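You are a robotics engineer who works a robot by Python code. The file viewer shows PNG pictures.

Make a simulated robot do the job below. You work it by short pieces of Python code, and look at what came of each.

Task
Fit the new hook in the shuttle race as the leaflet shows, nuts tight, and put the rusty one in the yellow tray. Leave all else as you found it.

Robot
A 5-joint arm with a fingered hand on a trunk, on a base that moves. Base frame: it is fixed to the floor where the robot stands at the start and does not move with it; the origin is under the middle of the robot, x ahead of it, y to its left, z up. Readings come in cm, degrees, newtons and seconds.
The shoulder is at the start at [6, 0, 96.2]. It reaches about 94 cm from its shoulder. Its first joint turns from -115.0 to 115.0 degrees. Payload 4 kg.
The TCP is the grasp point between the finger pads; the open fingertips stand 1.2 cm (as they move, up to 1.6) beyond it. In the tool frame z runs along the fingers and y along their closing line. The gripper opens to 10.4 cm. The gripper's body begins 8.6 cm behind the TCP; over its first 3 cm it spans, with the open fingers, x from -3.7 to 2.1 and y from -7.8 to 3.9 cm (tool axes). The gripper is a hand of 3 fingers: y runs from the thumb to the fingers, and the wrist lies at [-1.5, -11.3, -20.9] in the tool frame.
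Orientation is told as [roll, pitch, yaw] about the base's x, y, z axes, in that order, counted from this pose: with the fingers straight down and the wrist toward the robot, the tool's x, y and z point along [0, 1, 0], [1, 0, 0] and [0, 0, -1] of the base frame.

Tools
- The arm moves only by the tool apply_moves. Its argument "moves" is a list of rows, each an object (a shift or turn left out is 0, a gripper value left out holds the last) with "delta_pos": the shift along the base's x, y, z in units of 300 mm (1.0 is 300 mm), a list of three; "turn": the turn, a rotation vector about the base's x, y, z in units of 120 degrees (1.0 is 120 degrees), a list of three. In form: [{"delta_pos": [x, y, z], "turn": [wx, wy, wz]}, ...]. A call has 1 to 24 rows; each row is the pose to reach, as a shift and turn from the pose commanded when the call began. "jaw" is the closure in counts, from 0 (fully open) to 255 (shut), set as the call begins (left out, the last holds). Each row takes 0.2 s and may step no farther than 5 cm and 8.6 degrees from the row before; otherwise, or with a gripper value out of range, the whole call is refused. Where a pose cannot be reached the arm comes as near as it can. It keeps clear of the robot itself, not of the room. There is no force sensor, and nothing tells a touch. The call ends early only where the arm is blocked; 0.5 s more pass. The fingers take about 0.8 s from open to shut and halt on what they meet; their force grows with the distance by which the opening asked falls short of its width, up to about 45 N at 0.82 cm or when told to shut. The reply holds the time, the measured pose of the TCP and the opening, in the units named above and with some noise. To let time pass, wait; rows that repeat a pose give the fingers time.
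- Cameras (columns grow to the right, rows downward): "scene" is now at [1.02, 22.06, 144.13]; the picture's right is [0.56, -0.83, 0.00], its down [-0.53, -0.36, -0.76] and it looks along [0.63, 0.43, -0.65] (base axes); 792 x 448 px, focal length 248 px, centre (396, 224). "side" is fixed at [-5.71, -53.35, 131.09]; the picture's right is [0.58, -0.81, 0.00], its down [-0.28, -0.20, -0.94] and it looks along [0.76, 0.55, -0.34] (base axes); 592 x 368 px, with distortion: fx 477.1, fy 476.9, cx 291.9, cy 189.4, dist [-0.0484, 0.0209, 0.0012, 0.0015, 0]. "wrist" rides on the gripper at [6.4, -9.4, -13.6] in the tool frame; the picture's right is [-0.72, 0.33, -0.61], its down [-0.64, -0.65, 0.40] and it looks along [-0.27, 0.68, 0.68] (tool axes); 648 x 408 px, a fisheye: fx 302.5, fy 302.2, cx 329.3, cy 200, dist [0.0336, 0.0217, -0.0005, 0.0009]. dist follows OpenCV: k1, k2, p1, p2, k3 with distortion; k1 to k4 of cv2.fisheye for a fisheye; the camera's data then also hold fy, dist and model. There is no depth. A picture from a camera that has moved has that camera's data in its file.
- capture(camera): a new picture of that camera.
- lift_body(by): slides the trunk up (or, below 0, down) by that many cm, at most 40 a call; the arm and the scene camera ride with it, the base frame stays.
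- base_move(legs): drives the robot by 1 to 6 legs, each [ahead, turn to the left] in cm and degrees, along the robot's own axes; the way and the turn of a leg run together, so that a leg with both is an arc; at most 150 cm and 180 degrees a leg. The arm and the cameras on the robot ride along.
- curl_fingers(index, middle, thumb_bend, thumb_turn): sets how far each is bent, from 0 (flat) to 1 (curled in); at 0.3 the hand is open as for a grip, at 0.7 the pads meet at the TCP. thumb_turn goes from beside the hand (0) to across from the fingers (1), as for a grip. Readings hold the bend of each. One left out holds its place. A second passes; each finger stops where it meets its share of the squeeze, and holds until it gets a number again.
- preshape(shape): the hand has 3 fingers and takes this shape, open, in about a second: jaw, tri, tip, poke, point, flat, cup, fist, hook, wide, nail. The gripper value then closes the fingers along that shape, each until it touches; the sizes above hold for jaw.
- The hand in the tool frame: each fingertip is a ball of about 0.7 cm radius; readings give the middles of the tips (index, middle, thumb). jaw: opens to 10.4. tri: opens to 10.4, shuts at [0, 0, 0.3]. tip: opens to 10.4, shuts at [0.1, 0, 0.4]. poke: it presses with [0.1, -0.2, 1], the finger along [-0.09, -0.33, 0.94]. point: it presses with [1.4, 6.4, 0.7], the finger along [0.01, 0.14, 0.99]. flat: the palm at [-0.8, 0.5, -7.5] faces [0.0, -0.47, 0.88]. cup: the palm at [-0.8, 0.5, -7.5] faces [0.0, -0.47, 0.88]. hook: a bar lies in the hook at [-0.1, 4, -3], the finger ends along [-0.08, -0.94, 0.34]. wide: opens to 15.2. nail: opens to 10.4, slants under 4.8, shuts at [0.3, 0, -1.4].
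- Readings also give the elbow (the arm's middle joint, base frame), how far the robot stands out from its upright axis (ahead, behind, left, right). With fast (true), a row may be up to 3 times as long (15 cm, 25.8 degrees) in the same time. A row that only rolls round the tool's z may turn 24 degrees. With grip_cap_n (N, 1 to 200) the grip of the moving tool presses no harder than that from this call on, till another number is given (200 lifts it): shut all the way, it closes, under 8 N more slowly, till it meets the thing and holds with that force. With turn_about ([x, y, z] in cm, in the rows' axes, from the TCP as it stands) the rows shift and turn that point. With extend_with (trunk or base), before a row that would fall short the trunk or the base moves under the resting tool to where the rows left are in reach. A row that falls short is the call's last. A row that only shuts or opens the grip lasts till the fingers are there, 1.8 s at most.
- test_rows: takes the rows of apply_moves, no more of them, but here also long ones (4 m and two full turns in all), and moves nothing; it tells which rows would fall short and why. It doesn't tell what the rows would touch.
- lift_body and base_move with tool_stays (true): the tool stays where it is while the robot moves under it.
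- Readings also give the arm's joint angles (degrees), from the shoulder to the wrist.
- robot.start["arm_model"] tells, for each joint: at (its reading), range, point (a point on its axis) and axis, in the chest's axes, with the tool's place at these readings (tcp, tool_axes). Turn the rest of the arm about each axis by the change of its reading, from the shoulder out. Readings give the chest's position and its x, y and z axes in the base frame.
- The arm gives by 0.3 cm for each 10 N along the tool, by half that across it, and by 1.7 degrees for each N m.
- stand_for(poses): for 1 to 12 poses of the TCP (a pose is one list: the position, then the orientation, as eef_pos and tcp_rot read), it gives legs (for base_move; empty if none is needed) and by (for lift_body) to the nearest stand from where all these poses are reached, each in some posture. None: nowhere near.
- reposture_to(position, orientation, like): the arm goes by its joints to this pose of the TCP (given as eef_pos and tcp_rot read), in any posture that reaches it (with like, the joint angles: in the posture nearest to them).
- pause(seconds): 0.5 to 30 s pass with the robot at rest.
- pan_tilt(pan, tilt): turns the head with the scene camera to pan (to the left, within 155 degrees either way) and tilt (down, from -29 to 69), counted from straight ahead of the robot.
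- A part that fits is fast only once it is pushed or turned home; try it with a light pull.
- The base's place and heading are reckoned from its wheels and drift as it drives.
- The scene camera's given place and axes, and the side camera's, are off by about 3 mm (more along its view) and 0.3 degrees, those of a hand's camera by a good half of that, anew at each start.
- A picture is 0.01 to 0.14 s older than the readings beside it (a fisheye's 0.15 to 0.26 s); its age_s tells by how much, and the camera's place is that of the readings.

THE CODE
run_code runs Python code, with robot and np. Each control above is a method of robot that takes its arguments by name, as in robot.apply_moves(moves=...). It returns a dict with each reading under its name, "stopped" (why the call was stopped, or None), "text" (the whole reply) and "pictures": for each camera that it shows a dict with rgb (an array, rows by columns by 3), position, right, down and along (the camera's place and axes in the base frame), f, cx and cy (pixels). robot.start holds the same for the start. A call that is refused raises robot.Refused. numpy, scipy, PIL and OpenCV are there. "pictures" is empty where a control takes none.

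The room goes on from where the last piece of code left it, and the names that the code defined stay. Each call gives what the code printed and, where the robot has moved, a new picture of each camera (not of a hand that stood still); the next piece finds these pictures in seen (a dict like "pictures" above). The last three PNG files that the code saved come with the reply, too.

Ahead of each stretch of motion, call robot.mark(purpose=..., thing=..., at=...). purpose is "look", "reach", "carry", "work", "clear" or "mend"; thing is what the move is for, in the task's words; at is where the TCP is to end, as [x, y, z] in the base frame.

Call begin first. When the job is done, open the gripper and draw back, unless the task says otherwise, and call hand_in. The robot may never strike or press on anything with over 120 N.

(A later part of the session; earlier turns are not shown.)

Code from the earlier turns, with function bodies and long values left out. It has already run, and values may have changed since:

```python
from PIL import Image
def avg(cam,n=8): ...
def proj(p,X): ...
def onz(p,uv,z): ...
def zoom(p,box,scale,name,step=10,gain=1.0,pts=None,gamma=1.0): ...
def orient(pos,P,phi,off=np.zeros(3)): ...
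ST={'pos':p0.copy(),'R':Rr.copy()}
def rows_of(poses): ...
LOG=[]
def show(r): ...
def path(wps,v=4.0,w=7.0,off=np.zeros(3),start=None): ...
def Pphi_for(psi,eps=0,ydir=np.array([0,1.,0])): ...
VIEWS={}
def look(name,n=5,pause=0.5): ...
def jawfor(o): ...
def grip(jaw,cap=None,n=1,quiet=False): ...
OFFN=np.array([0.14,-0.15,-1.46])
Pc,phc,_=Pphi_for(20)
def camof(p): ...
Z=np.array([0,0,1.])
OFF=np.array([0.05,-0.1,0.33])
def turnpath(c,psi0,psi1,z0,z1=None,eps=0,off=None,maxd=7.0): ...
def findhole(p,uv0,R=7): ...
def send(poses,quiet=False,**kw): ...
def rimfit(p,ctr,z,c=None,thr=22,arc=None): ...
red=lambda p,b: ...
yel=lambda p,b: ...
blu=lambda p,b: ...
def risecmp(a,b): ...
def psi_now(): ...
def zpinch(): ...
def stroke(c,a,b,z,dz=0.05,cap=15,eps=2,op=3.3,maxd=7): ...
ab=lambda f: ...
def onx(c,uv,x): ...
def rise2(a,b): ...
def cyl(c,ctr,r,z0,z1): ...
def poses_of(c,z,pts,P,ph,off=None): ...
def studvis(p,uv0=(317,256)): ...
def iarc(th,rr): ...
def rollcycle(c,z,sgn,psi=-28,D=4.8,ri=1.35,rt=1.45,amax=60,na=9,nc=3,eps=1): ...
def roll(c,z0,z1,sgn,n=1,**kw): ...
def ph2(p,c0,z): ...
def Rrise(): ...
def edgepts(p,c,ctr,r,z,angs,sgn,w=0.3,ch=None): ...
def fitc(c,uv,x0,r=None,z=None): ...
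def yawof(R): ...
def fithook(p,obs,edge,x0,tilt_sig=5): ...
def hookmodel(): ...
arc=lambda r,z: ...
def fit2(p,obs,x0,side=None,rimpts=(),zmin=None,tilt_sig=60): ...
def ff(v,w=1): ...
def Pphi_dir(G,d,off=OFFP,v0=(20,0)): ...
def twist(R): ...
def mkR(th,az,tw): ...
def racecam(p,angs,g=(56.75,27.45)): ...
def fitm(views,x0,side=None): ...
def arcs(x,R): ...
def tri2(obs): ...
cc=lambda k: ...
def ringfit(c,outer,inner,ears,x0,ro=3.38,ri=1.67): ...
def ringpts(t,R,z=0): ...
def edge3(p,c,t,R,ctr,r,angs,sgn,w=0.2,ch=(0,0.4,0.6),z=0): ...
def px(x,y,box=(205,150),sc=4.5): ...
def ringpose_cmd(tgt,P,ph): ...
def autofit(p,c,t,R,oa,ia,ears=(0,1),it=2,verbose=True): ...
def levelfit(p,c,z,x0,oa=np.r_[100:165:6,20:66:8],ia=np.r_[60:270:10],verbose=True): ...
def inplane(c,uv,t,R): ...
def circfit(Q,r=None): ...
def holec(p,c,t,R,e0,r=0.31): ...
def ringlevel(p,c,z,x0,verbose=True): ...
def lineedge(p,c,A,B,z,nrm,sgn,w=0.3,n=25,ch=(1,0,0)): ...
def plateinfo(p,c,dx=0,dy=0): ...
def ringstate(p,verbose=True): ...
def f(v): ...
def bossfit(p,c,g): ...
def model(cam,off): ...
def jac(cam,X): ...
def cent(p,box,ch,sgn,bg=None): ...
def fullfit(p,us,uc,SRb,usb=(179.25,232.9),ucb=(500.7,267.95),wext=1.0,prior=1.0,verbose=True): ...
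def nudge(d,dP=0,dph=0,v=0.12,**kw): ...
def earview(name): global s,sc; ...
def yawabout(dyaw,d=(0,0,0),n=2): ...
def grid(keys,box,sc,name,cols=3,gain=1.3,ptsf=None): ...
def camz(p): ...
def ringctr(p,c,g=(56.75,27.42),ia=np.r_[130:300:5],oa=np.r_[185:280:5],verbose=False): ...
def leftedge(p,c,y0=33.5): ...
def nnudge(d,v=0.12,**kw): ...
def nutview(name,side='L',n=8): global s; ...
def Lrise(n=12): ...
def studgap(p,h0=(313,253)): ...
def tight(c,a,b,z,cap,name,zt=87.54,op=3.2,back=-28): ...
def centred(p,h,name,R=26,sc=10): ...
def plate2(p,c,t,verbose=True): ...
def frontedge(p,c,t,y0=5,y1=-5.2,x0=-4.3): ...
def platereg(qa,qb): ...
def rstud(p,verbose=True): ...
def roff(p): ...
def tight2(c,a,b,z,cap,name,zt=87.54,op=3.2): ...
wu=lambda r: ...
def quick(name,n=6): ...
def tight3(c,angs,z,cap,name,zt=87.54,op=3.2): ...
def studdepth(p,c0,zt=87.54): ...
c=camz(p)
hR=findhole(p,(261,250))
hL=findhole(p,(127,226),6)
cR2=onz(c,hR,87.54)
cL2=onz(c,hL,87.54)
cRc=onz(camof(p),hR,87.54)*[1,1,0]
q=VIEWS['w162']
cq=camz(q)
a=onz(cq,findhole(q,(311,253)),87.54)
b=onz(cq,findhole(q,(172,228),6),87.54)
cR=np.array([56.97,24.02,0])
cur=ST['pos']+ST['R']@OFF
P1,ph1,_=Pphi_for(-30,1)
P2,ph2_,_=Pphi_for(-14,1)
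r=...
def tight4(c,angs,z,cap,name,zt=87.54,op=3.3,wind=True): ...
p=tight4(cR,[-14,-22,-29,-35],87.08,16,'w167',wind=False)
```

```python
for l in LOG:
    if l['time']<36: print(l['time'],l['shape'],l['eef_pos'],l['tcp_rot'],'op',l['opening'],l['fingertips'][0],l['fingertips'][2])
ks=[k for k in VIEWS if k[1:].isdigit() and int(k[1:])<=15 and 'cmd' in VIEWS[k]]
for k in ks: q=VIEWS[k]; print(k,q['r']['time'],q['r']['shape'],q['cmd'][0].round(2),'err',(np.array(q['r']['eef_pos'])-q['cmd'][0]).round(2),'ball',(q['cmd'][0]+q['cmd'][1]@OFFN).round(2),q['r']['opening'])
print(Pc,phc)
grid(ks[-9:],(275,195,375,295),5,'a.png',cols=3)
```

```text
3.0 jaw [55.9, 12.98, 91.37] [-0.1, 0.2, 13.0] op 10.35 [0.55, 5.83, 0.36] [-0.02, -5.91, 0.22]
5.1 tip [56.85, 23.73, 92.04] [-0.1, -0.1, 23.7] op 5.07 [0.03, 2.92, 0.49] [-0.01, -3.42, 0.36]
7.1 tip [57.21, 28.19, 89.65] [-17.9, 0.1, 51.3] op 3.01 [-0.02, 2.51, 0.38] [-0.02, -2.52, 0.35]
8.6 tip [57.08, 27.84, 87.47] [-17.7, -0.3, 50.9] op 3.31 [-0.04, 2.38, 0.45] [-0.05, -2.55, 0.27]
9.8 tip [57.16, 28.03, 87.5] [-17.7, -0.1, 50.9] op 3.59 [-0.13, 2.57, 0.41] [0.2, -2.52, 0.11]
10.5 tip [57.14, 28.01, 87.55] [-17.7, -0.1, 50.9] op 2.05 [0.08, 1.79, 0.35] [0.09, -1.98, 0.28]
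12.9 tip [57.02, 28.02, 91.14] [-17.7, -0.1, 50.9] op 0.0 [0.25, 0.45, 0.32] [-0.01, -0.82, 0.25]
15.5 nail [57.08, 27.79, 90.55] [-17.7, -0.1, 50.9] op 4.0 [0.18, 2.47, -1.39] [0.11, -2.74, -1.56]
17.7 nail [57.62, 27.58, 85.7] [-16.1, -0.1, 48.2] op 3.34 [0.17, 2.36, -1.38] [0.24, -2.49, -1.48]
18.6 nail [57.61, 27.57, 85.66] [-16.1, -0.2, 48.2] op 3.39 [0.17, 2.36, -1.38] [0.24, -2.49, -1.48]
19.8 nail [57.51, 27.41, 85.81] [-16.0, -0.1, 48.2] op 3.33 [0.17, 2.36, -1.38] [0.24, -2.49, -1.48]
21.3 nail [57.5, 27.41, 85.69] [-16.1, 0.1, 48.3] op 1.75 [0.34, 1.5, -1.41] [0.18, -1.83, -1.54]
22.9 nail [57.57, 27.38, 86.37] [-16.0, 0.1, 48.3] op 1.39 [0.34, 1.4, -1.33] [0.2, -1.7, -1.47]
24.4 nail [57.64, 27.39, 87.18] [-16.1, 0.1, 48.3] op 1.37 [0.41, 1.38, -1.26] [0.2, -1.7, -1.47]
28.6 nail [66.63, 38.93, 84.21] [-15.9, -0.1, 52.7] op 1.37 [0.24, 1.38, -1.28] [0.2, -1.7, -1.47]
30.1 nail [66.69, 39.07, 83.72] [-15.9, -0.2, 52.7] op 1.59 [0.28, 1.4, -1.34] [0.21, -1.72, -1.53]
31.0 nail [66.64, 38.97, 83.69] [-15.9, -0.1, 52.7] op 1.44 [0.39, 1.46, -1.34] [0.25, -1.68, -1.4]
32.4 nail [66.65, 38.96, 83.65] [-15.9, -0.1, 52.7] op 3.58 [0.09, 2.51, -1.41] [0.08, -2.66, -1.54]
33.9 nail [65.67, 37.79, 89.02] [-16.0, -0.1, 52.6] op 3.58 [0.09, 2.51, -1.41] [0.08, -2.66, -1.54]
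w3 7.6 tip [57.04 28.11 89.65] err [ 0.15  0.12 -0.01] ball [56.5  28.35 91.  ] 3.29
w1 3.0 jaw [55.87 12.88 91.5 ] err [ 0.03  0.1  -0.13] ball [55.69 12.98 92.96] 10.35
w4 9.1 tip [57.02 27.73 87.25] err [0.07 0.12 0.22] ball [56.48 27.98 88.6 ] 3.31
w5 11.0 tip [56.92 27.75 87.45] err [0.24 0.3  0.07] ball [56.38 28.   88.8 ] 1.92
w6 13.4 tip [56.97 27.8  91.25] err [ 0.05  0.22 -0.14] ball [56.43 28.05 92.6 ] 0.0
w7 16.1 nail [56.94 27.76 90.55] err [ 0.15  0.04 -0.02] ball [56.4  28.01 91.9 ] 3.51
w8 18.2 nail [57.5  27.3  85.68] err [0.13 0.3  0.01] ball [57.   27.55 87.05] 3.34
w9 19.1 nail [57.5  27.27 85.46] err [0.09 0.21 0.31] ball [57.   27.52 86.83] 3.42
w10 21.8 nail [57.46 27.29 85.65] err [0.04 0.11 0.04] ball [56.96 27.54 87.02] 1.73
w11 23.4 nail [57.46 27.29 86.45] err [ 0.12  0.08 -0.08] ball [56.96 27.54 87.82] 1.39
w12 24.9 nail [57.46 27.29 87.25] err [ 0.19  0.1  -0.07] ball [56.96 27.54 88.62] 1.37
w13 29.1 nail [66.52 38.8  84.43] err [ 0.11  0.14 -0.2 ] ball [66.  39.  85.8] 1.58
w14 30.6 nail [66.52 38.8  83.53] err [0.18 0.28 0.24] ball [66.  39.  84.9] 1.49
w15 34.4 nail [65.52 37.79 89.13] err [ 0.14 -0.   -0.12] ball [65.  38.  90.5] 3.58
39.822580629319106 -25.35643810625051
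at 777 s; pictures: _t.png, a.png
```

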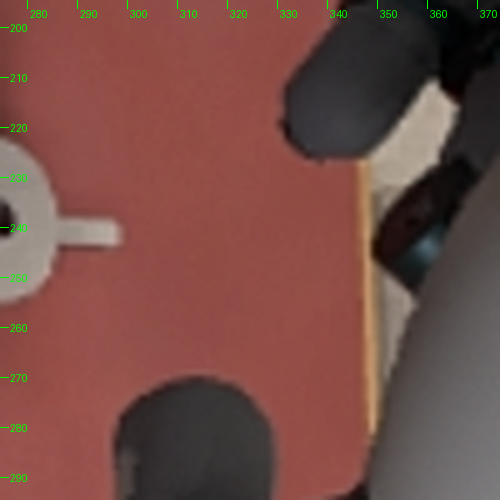

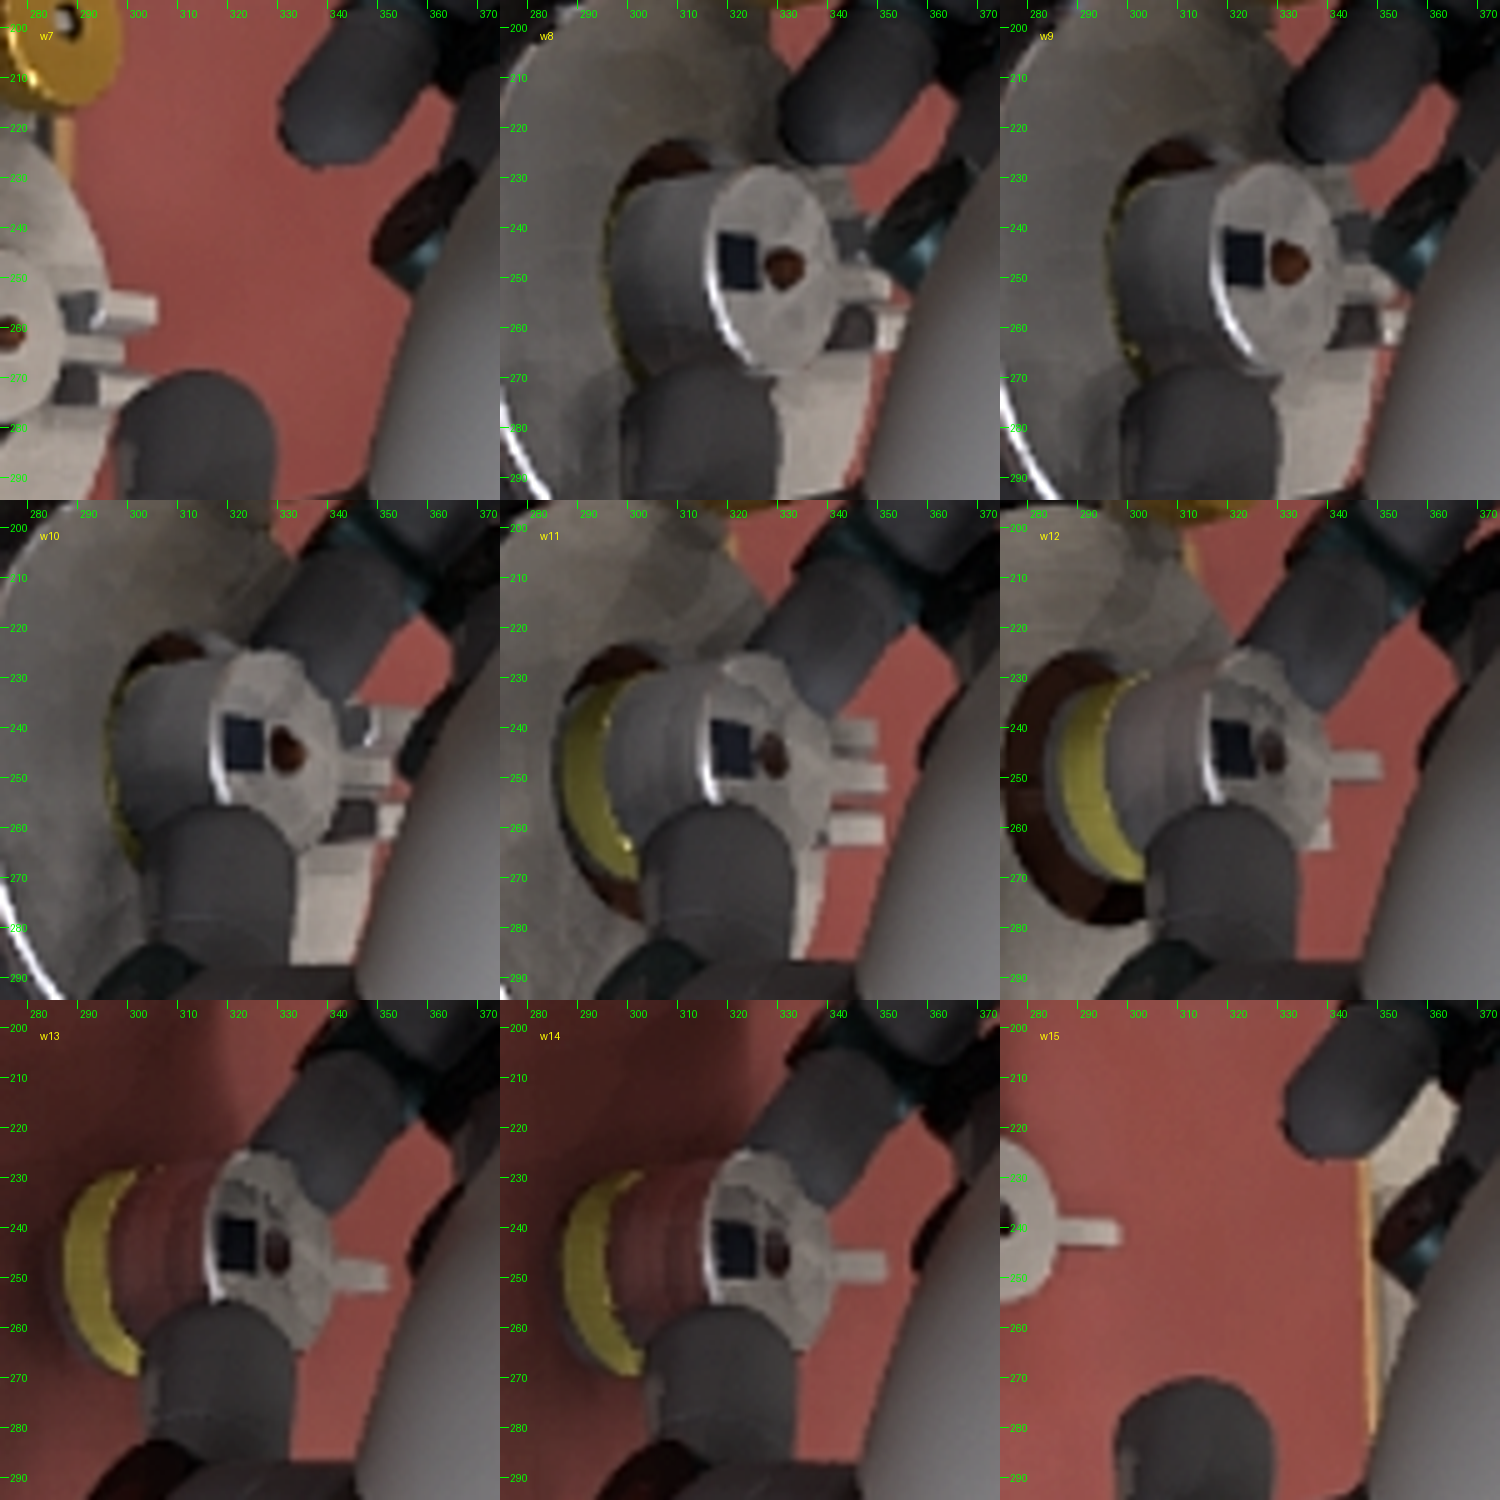

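```python
sN=avg('scene',10); dN=avg('side',10); wN=quick('w168',8)
Image.fromarray(wN['rgb']).resize((1296,816),Image.LANCZOS).save('a.png')
u=proj(sN,np.array([60.,32,84])); print(u)
zoom(sN,(int(u[0])-50,int(u[1])-40,int(u[0])+50,int(u[1])+40),10,'b.png',gain=1.2)
u=proj(dN,np.array([60.,32,84])); print(u)
zoom(dN,(int(u[0])-70,int(u[1])-50,int(u[0])+70,int(u[1])+40),8,'c.png',gain=1.2)
```

```text
[473.111 257.26 ]
[161.552 228.419]
at 777 s; pictures: a.png, b.png, c.png
```

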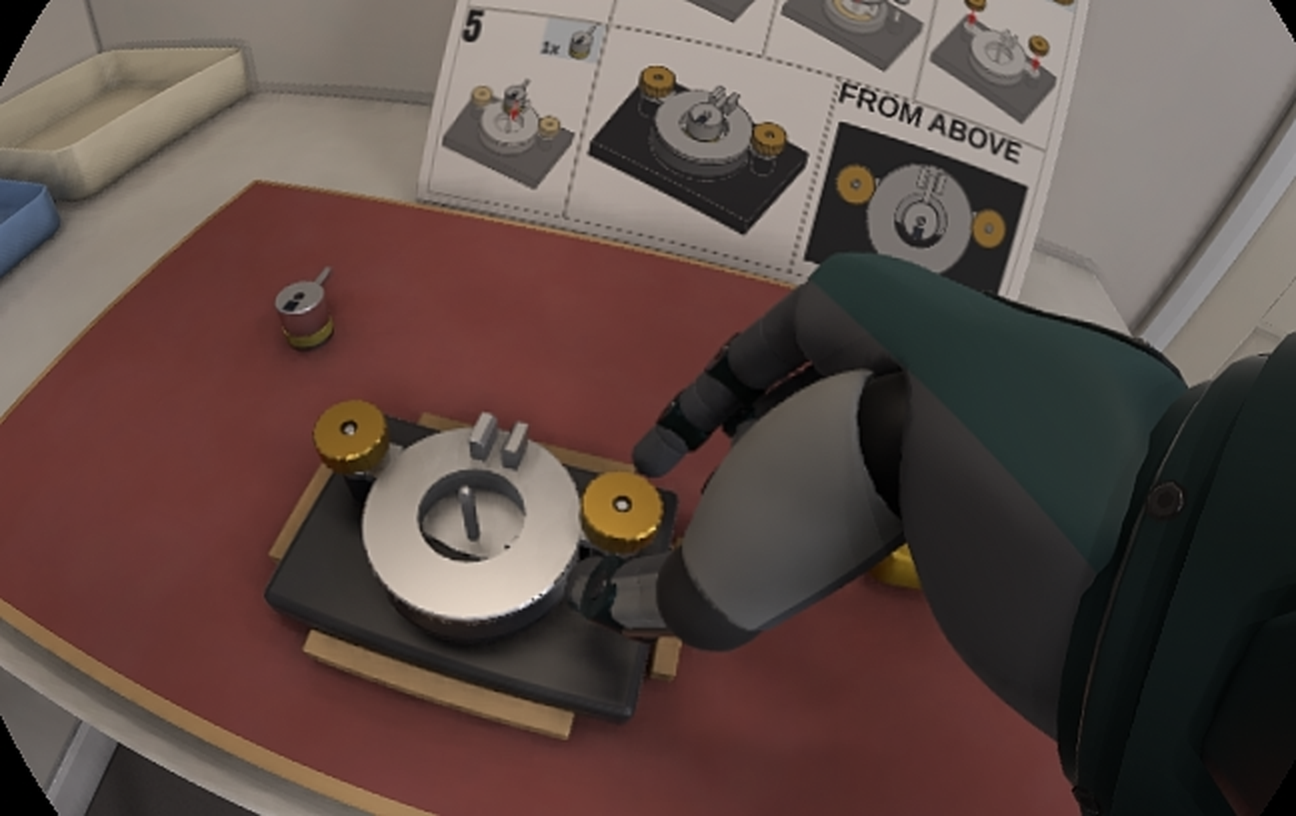

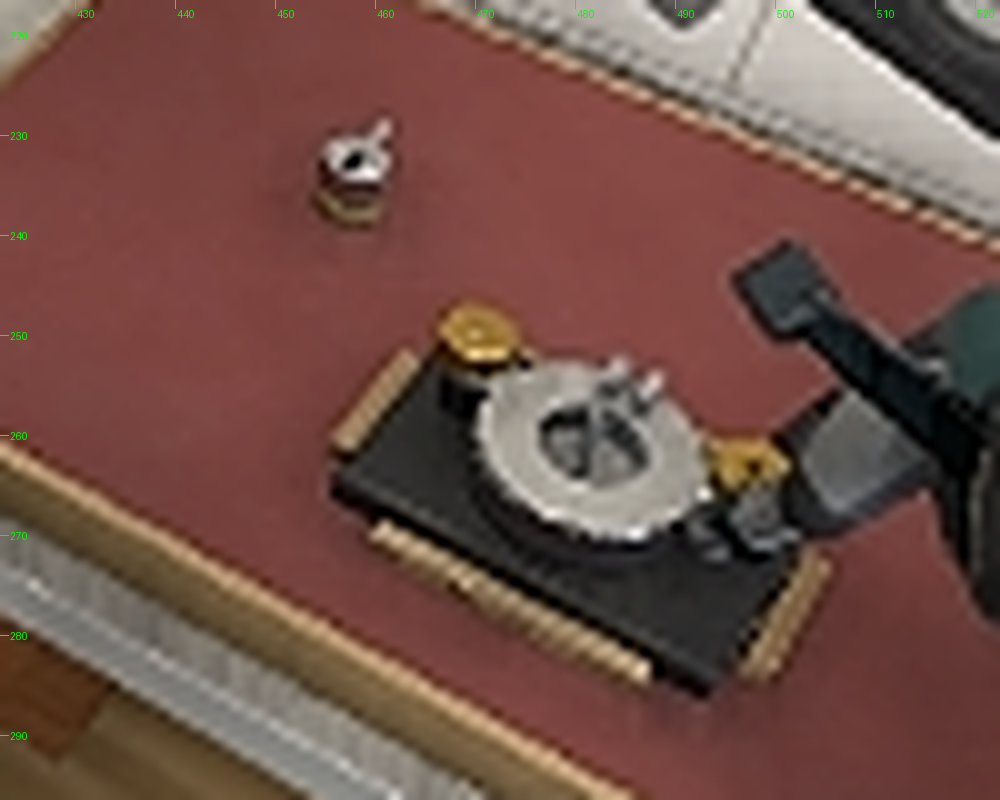

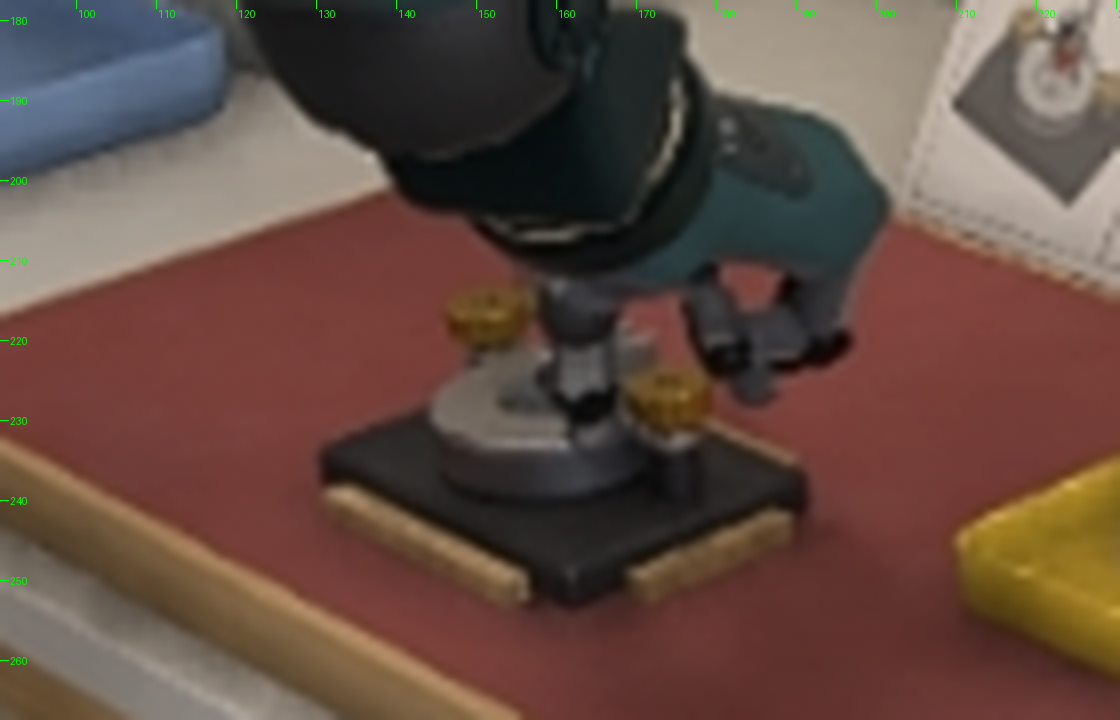

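```python
p=VIEWS['w168']; c=camz(p)
zoom(p,(125,120,185,185),14,'a.png',step=5,gain=1.4)
zoom(p,(195,195,285,290),10,'b.png',step=5,gain=1.2)
t,pts=ringctr(p,c,g=(56.4,28.45),ia=np.r_[130:300:5],verbose=True)
print(t)
grid(['w8','w9','w10','w11','w12','w13','w14','w15'],(270,190,400,310),3.5,'c.png',cols=4)
for k in ['w8','w9','w10','w11','w12','w13','w14','w15']:
    q=VIEWS[k]; print(k,(q['cmd'][0]+q['cmd'][1]@OFFN).round(2),q['r']['opening'],q['r']['shape'],q['r']['eef_pos'],q['cmd'][0].round(2))
```

```text
ring [56.488 28.544] r free 1.629 res 0.014
[56.488 28.544 86.27 ]
w8 [57.   27.55 87.05] 3.34 nail [57.63, 27.6, 85.69] [57.5  27.3  85.68]
w9 [57.   27.52 86.83] 3.42 nail [57.59, 27.48, 85.77] [57.5  27.27 85.46]
w10 [56.96 27.54 87.02] 1.73 nail [57.5, 27.4, 85.69] [57.46 27.29 85.65]
w11 [56.96 27.54 87.82] 1.39 nail [57.58, 27.37, 86.37] [57.46 27.29 86.45]
w12 [56.96 27.54 88.62] 1.37 nail [57.65, 27.39, 87.18] [57.46 27.29 87.25]
w13 [66.  39.  85.8] 1.58 nail [66.63, 38.94, 84.23] [66.52 38.8  84.43]
w14 [66.  39.  84.9] 1.49 nail [66.7, 39.08, 83.77] [66.52 38.8  83.53]
w15 [65.  38.  90.5] 3.58 nail [65.66, 37.79, 89.01] [65.52 37.79 89.13]
at 777 s; pictures: b.png, _t.png, c.png
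```

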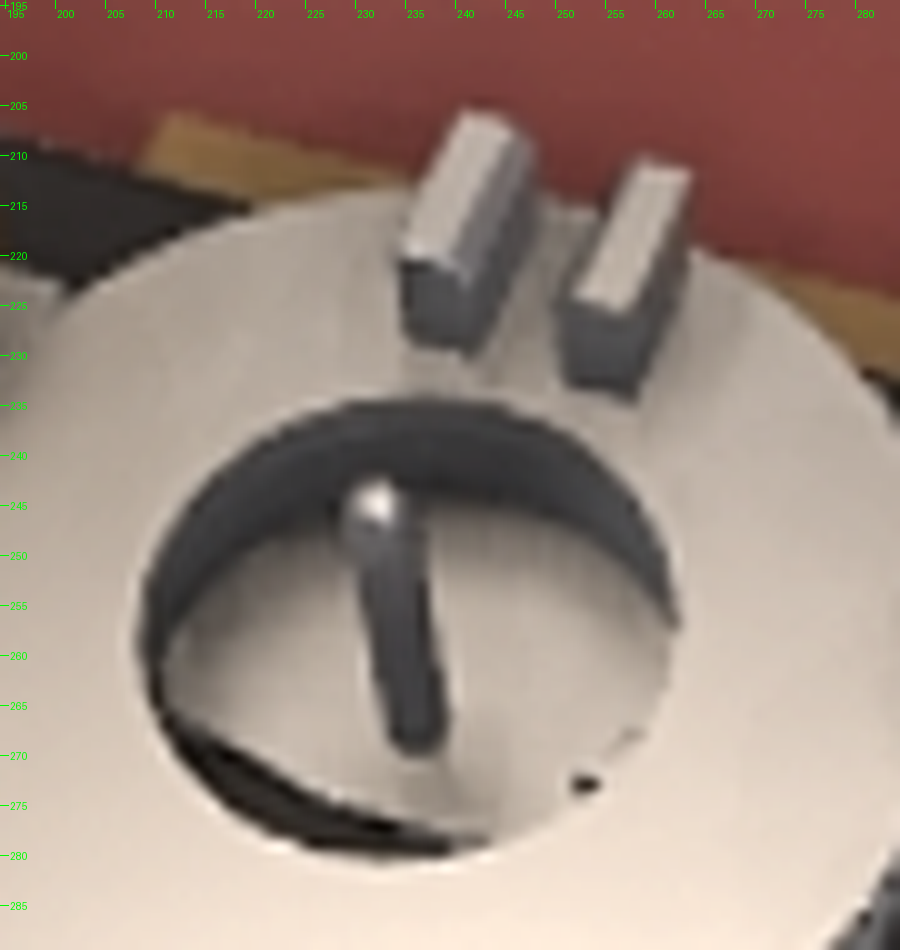

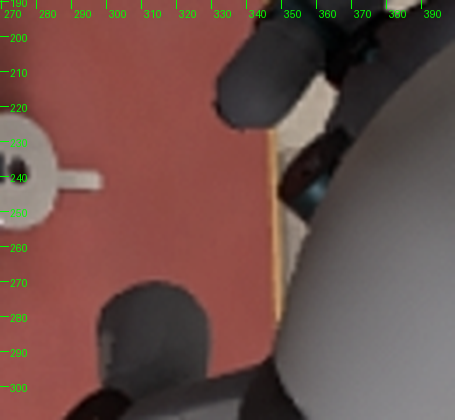

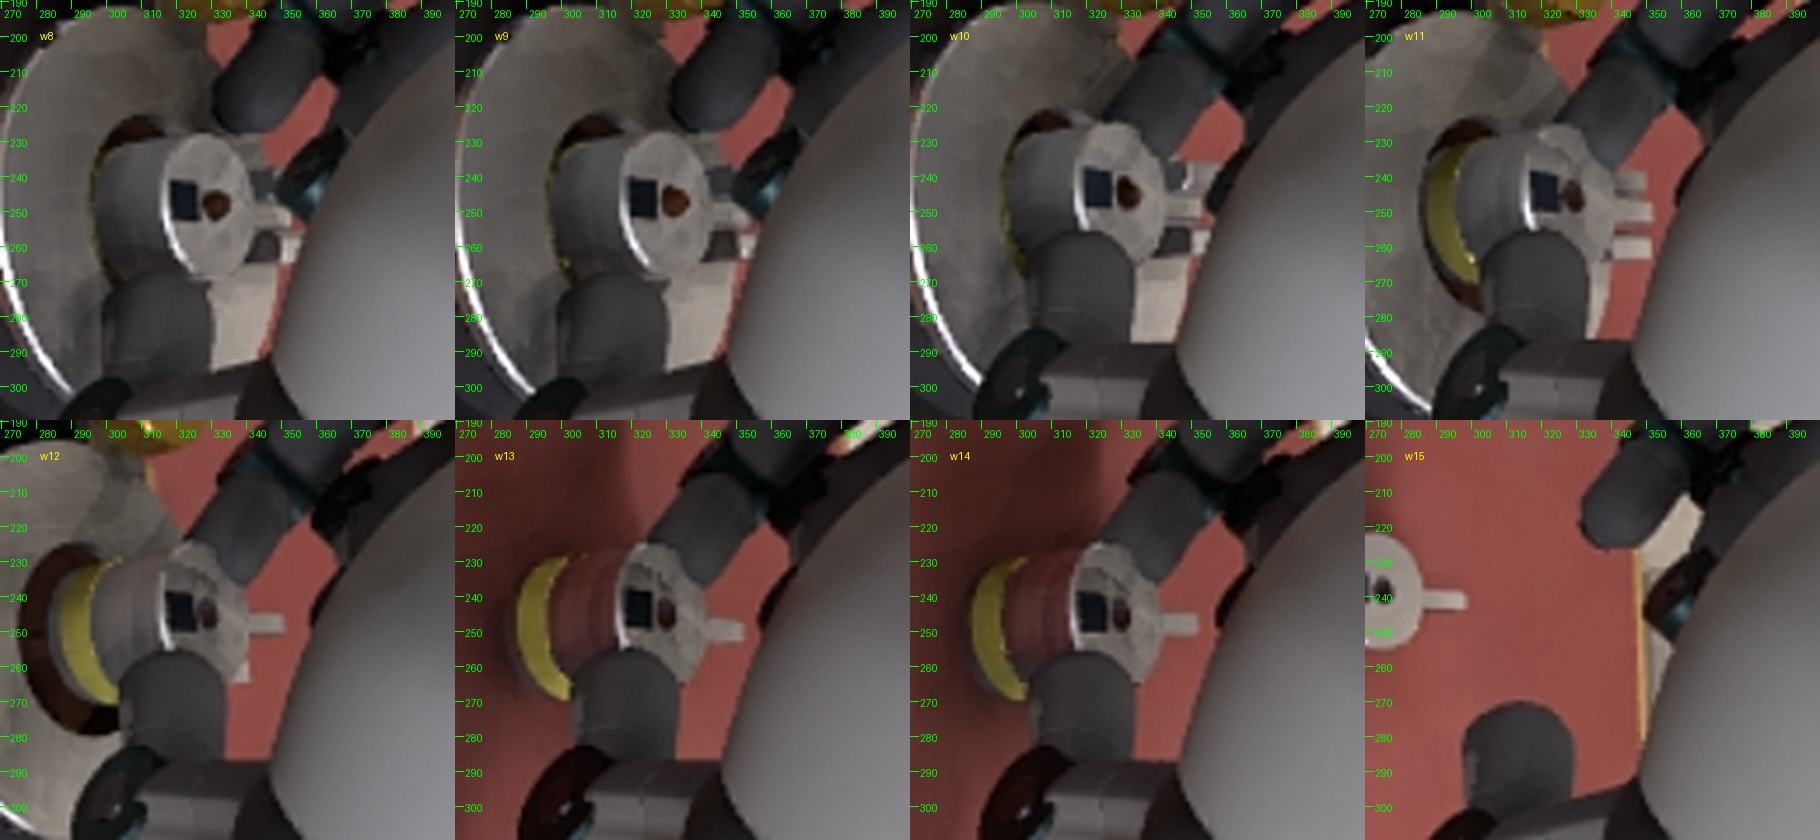

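```python
p=VIEWS['w168']; c=camz(p)
zoom(p,(125,120,185,185),14,'a.png',step=5,gain=1.4)
q=VIEWS['w15']; cq=camz(q)
zoom(q,(230,205,310,275),12,'b.png',step=5,gain=1.3)
zoom(VIEWS['w8'],(290,215,365,285),12,'c.png',step=5,gain=1.4)
print(onz(c,(149.5,147.5),85.22), onz(c,(164,135),85.22))
for uv in [(237,221),(243.5,206.3),(254.3,225),(261,211.5)]: print(onz(c,uv,87.27).round(2))
print(onz(c,(232.3,244),87.4))
```

```text
[65.831 40.01  85.22 ] [67.837 39.555 85.22 ]
[58.37 28.89 87.27]
[59.6  28.84 87.27]
[58.32 27.78 87.27]
[59.44 27.64 87.27]
[56.61  28.644 87.4  ]
at 777 s; pictures: a.png, b.png, c.png
```

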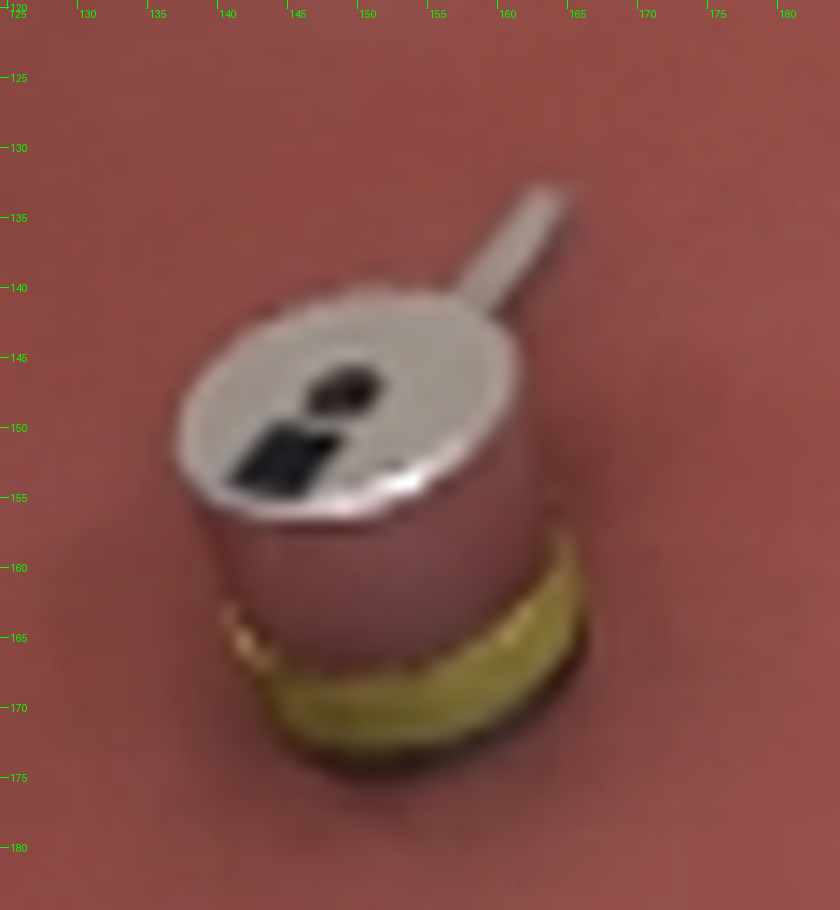

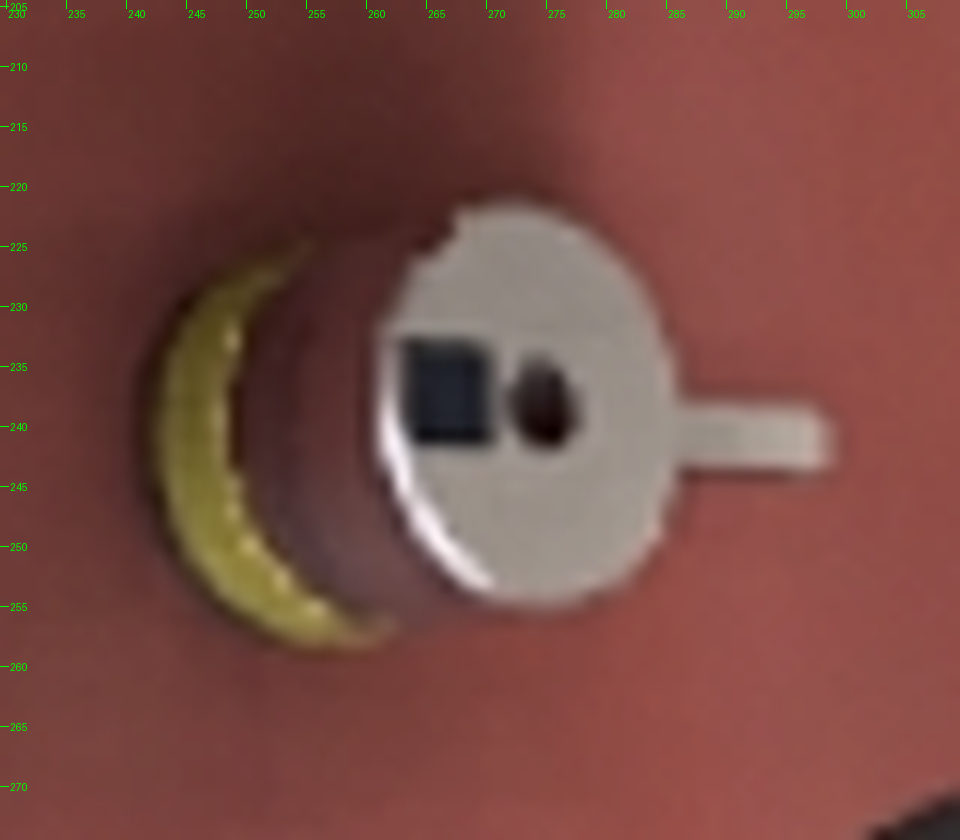

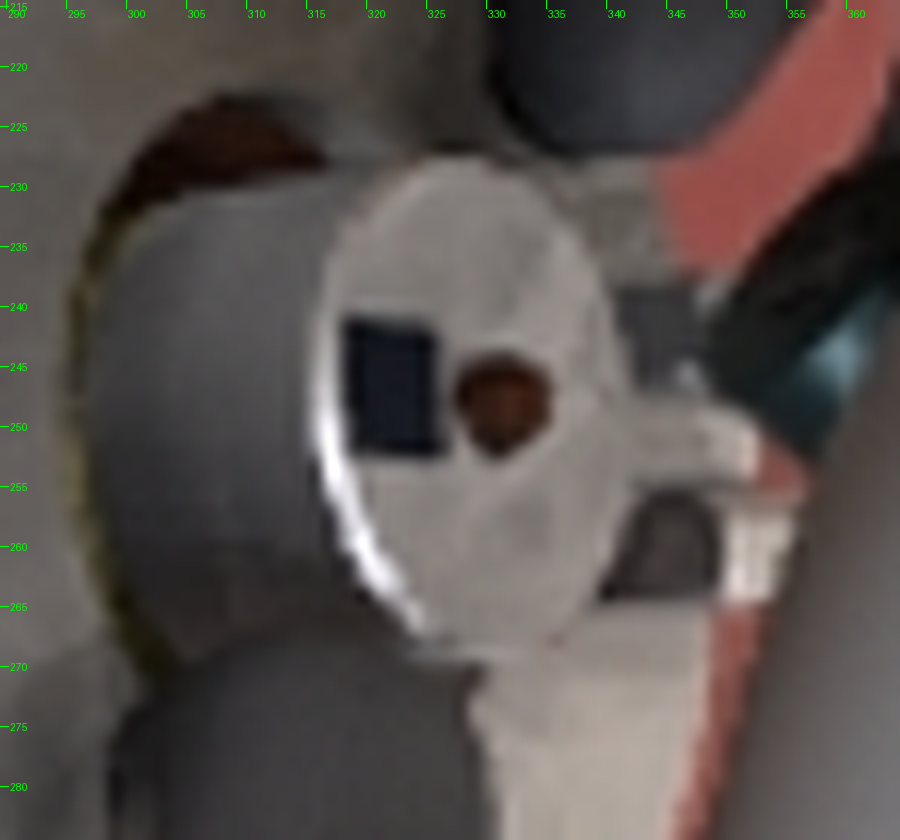

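```python
def casefit(p,c,g,z,angs,verbose=True,r=1.15):
    t=np.r_[g,z]; R=np.eye(3)
    for w_ in(0.3,0.15):
        e=edge3(p,c,t,R,(0,0),r,angs,+1,w=w_,ch=(0,0.5,0.5))
        Q=inplane(c,e[:,:2],t,R); v,er=circfit(Q,r); t=t+np.r_[v[:2],0]
    vf,ef=circfit(Q)
    if verbose: print('case',t.round(3),'free r %.3f ctr'%vf[2],(t[:2]+vf[:2]-v[:2]).round(3),'res %.3f'%er)
    return t,e[:,:2]
p=VIEWS['w168']; c=camz(p)
t1,e1=casefit(p,c,(65.83,40.05),85.22,np.r_[20:340:8])
zoom(p,(125,120,185,185),12,'a.png',step=5,gain=1.4,pts=e1)
a=onz(c,(163.7,133.2),85.22); b=onz(c,(158,140.5),85.22); print('horn',a,b,np.degrees(np.arctan2(*(a-t1)[1::-1])),np.degrees(np.arctan2(*(a-b)[1::-1])))
q=VIEWS['w15']; cq=camz(q)
t2,e2=casefit(q,cq,(65.86,39.17),85.22,np.r_[20:340:8])
zoom(q,(230,205,310,275),10,'b.png',step=5,gain=1.3,pts=e2)
a=onz(cq,(298.3,241),85.22); b=onz(cq,(287,240.5),85.22); print('horn',a,b,np.degrees(np.arctan2(*(a-t2)[1::-1])),np.degrees(np.arctan2(*(a-b)[1::-1])))
print(onz(cq,(274.7,238),85.22))
q=VIEWS['w8']; cq=camz(q)
for z in (87.2,87.3,87.4,87.5):
    t3,e3=casefit(q,cq,onz(cq,(329,248),z)[:2],z,np.r_[30:200:8,250:330:8])
zoom(q,(290,215,365,285),10,'c.png',step=5,gain=1.4,pts=e3)
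print(ringctr(q,cq,g=(56.75,27.42),ia=np.r_[100:150:5],verbose=True)[0])
```

```text
case [65.74  39.988 85.22 ] free r 1.163 ctr [65.742 39.992] res 0.024
horn [68.094 39.732 85.22 ] [66.939 39.716 85.22 ] -6.205797680525242 0.7924844884302732
case [65.71  39.241 85.22 ] free r 1.135 ctr [65.707 39.243] res 0.027
horn [68.074 39.259 85.22 ] [66.924 39.203 85.22 ] 0.44742935908510634 2.826820208120239
[65.77  39.276 85.22 ]
case [56.833 27.488 87.2  ] free r 1.130 ctr [56.824 27.496] res 0.033
case [56.709 27.471 87.3  ] free r 1.119 ctr [56.694 27.487] res 0.035
case [56.588 27.456 87.4  ] free r 1.107 ctr [56.562 27.479] res 0.049
case [56.466 27.437 87.5  ] free r 1.095 ctr [56.43  27.469] res 0.054
ring [56.776 27.437] r free 1.639 res 0.012
[56.776 27.437 86.27 ]
at 777 s; pictures: a.png, b.png, c.png
```

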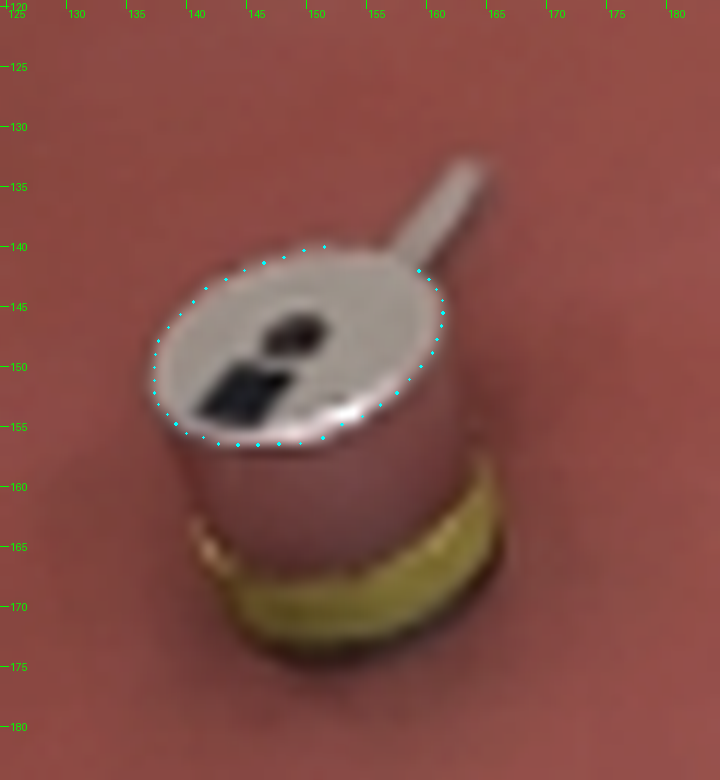

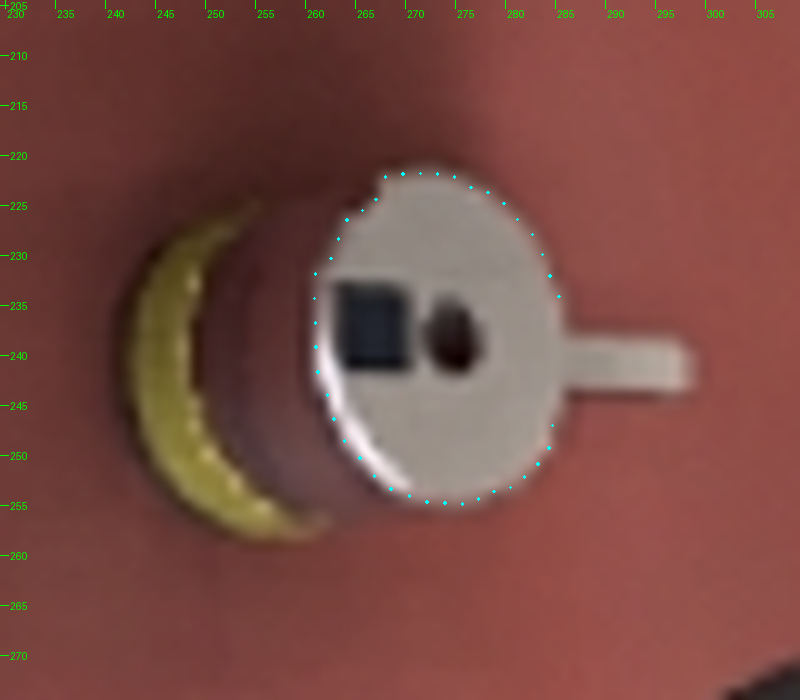

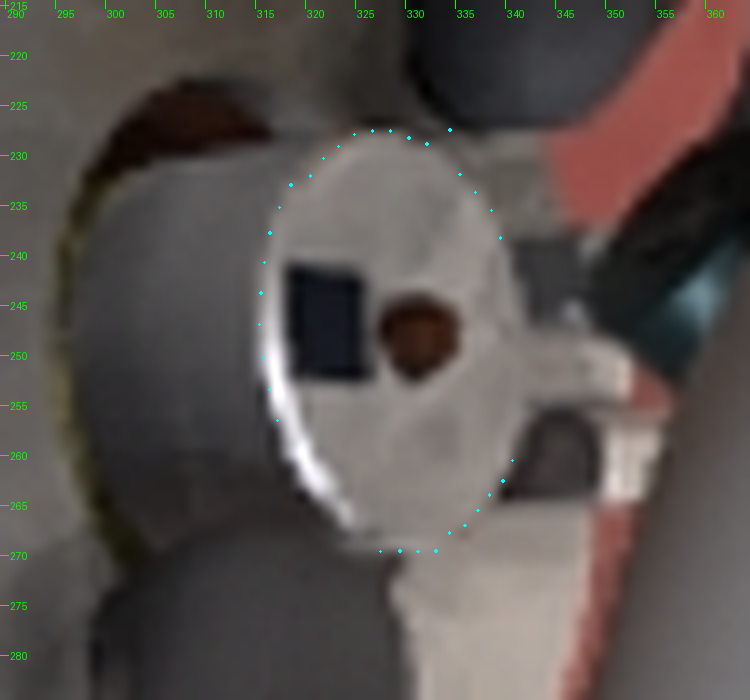

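```python
tgt=np.array([65.95,40.05,88.6])
Rg=orient(tgt,Pc,phc,OFFN)[0]; tcp=tgt-Rg@OFFN; offpt=tcp+Rg@OFF
print(tcp,offpt)
cur=ST['pos']+ST['R']@OFF; print(cur)
mid=np.array([63.2,35.6,89.8])
ps=path([(cur+[0,0,1.2],None,None,1.2),(cur+[0,0,2.7],None,None,1.5),(mid,ST['P']+0.75*(Pc-ST['P']),ST['phi']+0.75*(phc-ST['phi']),2.5),(offpt,Pc,phc,2.0)],off=OFF)
print(len(ps)); print(robot.test_rows(moves=rows_of(ps))['text'][:300])
robot.mark(purpose='reach',thing='bobbin case',at=[float(v) for v in (tcp-[0,0,3.6]).round(1)])
send(ps)
r=robot.preshape(shape='nail'); ST['r']=r
p=look('w169',6,0); c=camz(p)
t1,e1=casefit(p,c,(65.75,40.05),85.22,np.r_[20:340:8])
u=proj(c,t1).astype(int)
zoom(p,(u[0]-45,u[1]-35,u[0]+45,u[1]+35),10,'a.png',step=5,gain=1.3,pts=e1)
```

```text
[66.469 39.853 87.234] [66.444 39.747 86.903]
[56.97 24.02 87.08]
15
every row is in reach
fingertips at the last pose, as now bent (base frame): [[68.1, 41.8, 86.8], [65.9, 39.8, 92.1], [65.2, 37.9, 86.9]]
{'stopped': None, 'time': 780.2, 'eef_pos': [66.76, 40.08, 87.23], 'tcp_rot': [-16.1, 0.2, 53.5], 'opening': 3.27, 'bend': [0.56, 0.93, 0.57, 1.0], 'fingertips': [[-0.06, 2.35, 0.45], [-0.9, -0.39, -4.72], [0.07, -2.4, 0.27]], 'joint angles': [-33.5, 44.2, 0.0, 68.3, 0.0, 27.7, -25.6], 'chest position': [0.03, 0.07, 96.24]}
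 err pos [ 0.291  0.227 -0.004] rot [-0.269 -0.028 -0.023]
{'stopped': None, 'time': 781.1, 'eef_pos': [66.73, 40.08, 87.24], 'tcp_rot': [-16.0, 0.1, 53.5], 'opening': 9.76, 'bend': [0.31, 0.93, 0.34, 0.99], 'fingertips': [[0.05, 5.85, 0.27], [-0.9, -0.39, -4.72], [0.01, -5.84, 0.21]], 'joint angles': [-33.5, 44.1, 0.0, 68.6, 0.0, 27.4, -25.4], 'chest position': [0.02, 0.07, 96.24]}
 err pos [0.261 0.227 0.006] rot [-0.129 -0.007 -0.023]
 cam in cmd tool [  6.33   -9.136 -13.52 ]
case [65.61  40.013 85.22 ] free r 1.131 ctr [65.607 40.016] res 0.024
at 782 s; pictures: scene, wrist, side, a.png
```

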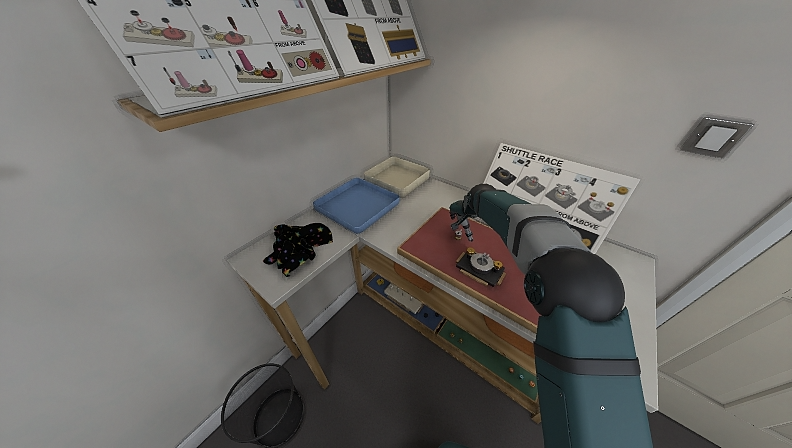

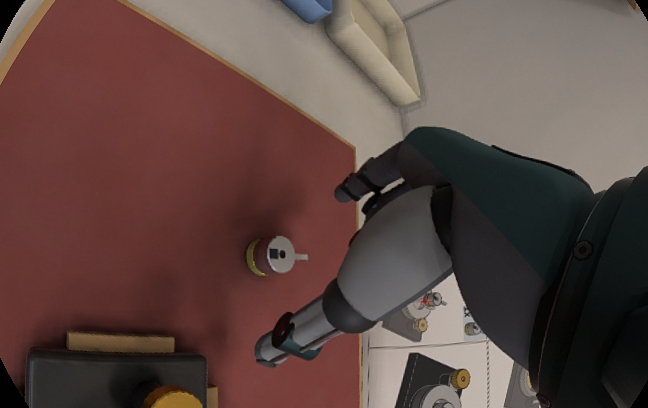

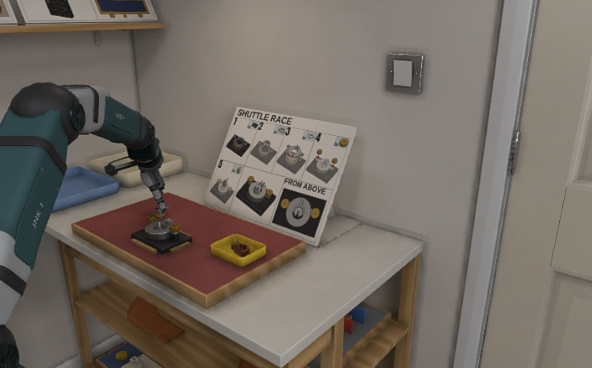

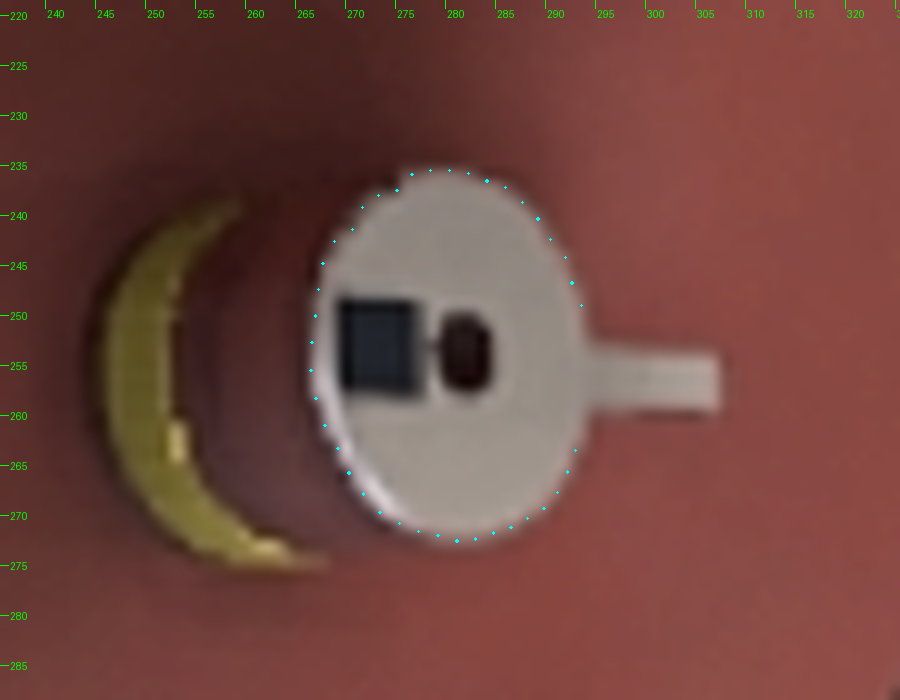

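```python
for k in ['w10','w11','w12','w13','w14']:
    q=VIEWS[k]; cq=camz(q); b=q['cmd'][0]+q['cmd'][1]@OFFN; bz=b[2]+q['r']['eef_pos'][2]-q['cmd'][0][2]
    print(k,'ball',b.round(2),'bz %.2f'%bz, q['r']['fingertips'], 'err',(np.array(q['r']['eef_pos'])-q['cmd'][0]).round(2))
    for dz in(0.1,0.25):
        t,e=casefit(q,cq,onz(cq,(326,245),bz+dz)[:2],bz+dz,np.r_[130:200:7,290:335:7,15:30:7],verbose=False); print('   ',dz,(t-b)[:2].round(2))
p=VIEWS['w169']; c=camz(p)
a=onz(c,(307.3,256.7),85.22); b=onz(c,(296,256.2),85.22); print('horn',a,b,np.degrees(np.arctan2(*(a-t1)[1::-1])),np.degrees(np.arctan2(*(a-b)[1::-1])))
grid(['w10','w12','w13','w14'],(280,210,365,285),7,'c.png',cols=2,gain=1.5)
```

```text
w10 ball [56.96 27.54 87.02] bz 87.06 [[0.34, 1.5, -1.41], [-0.81, -0.39, -5.69], [0.23, -1.68, -1.54]] err [0.04 0.11 0.04]
    0.1 [-0.02  0.16]
    0.25 [-0.21  0.16]
w11 ball [56.96 27.54 87.82] bz 87.74 [[0.34, 1.4, -1.33], [-0.83, -0.21, -5.88], [0.2, -1.7, -1.47]] err [ 0.12  0.08 -0.08]
    0.1 [-0.22  0.07]
    0.25 [-0.41  0.08]
w12 ball [56.96 27.54 88.62] bz 88.55 [[0.41, 1.38, -1.26], [-0.83, -0.21, -5.88], [0.2, -1.7, -1.47]] err [ 0.19  0.1  -0.07]
    0.1 [-0.17  0.05]
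    0.25 [-0.36  0.06]
w13 ball [66.  39.  85.8] bz 85.60 [[0.28, 1.4, -1.34], [-0.86, -0.31, -5.71], [0.34, -1.72, -1.47]] err [ 0.11  0.14 -0.2 ]
    0.1 [-0.14  0.12]
    0.25 [-0.32  0.09]
w14 ball [66.  39.  84.9] bz 85.14 [[0.4, 1.5, -1.37], [-0.91, -0.22, -5.77], [0.25, -1.68, -1.4]] err [0.18 0.28 0.24]
    0.1 [-0.14  0.13]
    0.25 [-0.33  0.1 ]
horn [67.945 39.989 85.22 ] [66.88  39.962 85.22 ] -0.5963940478470311 1.4806880671125087
at 782 s; pictures: _t.png, c.png
```

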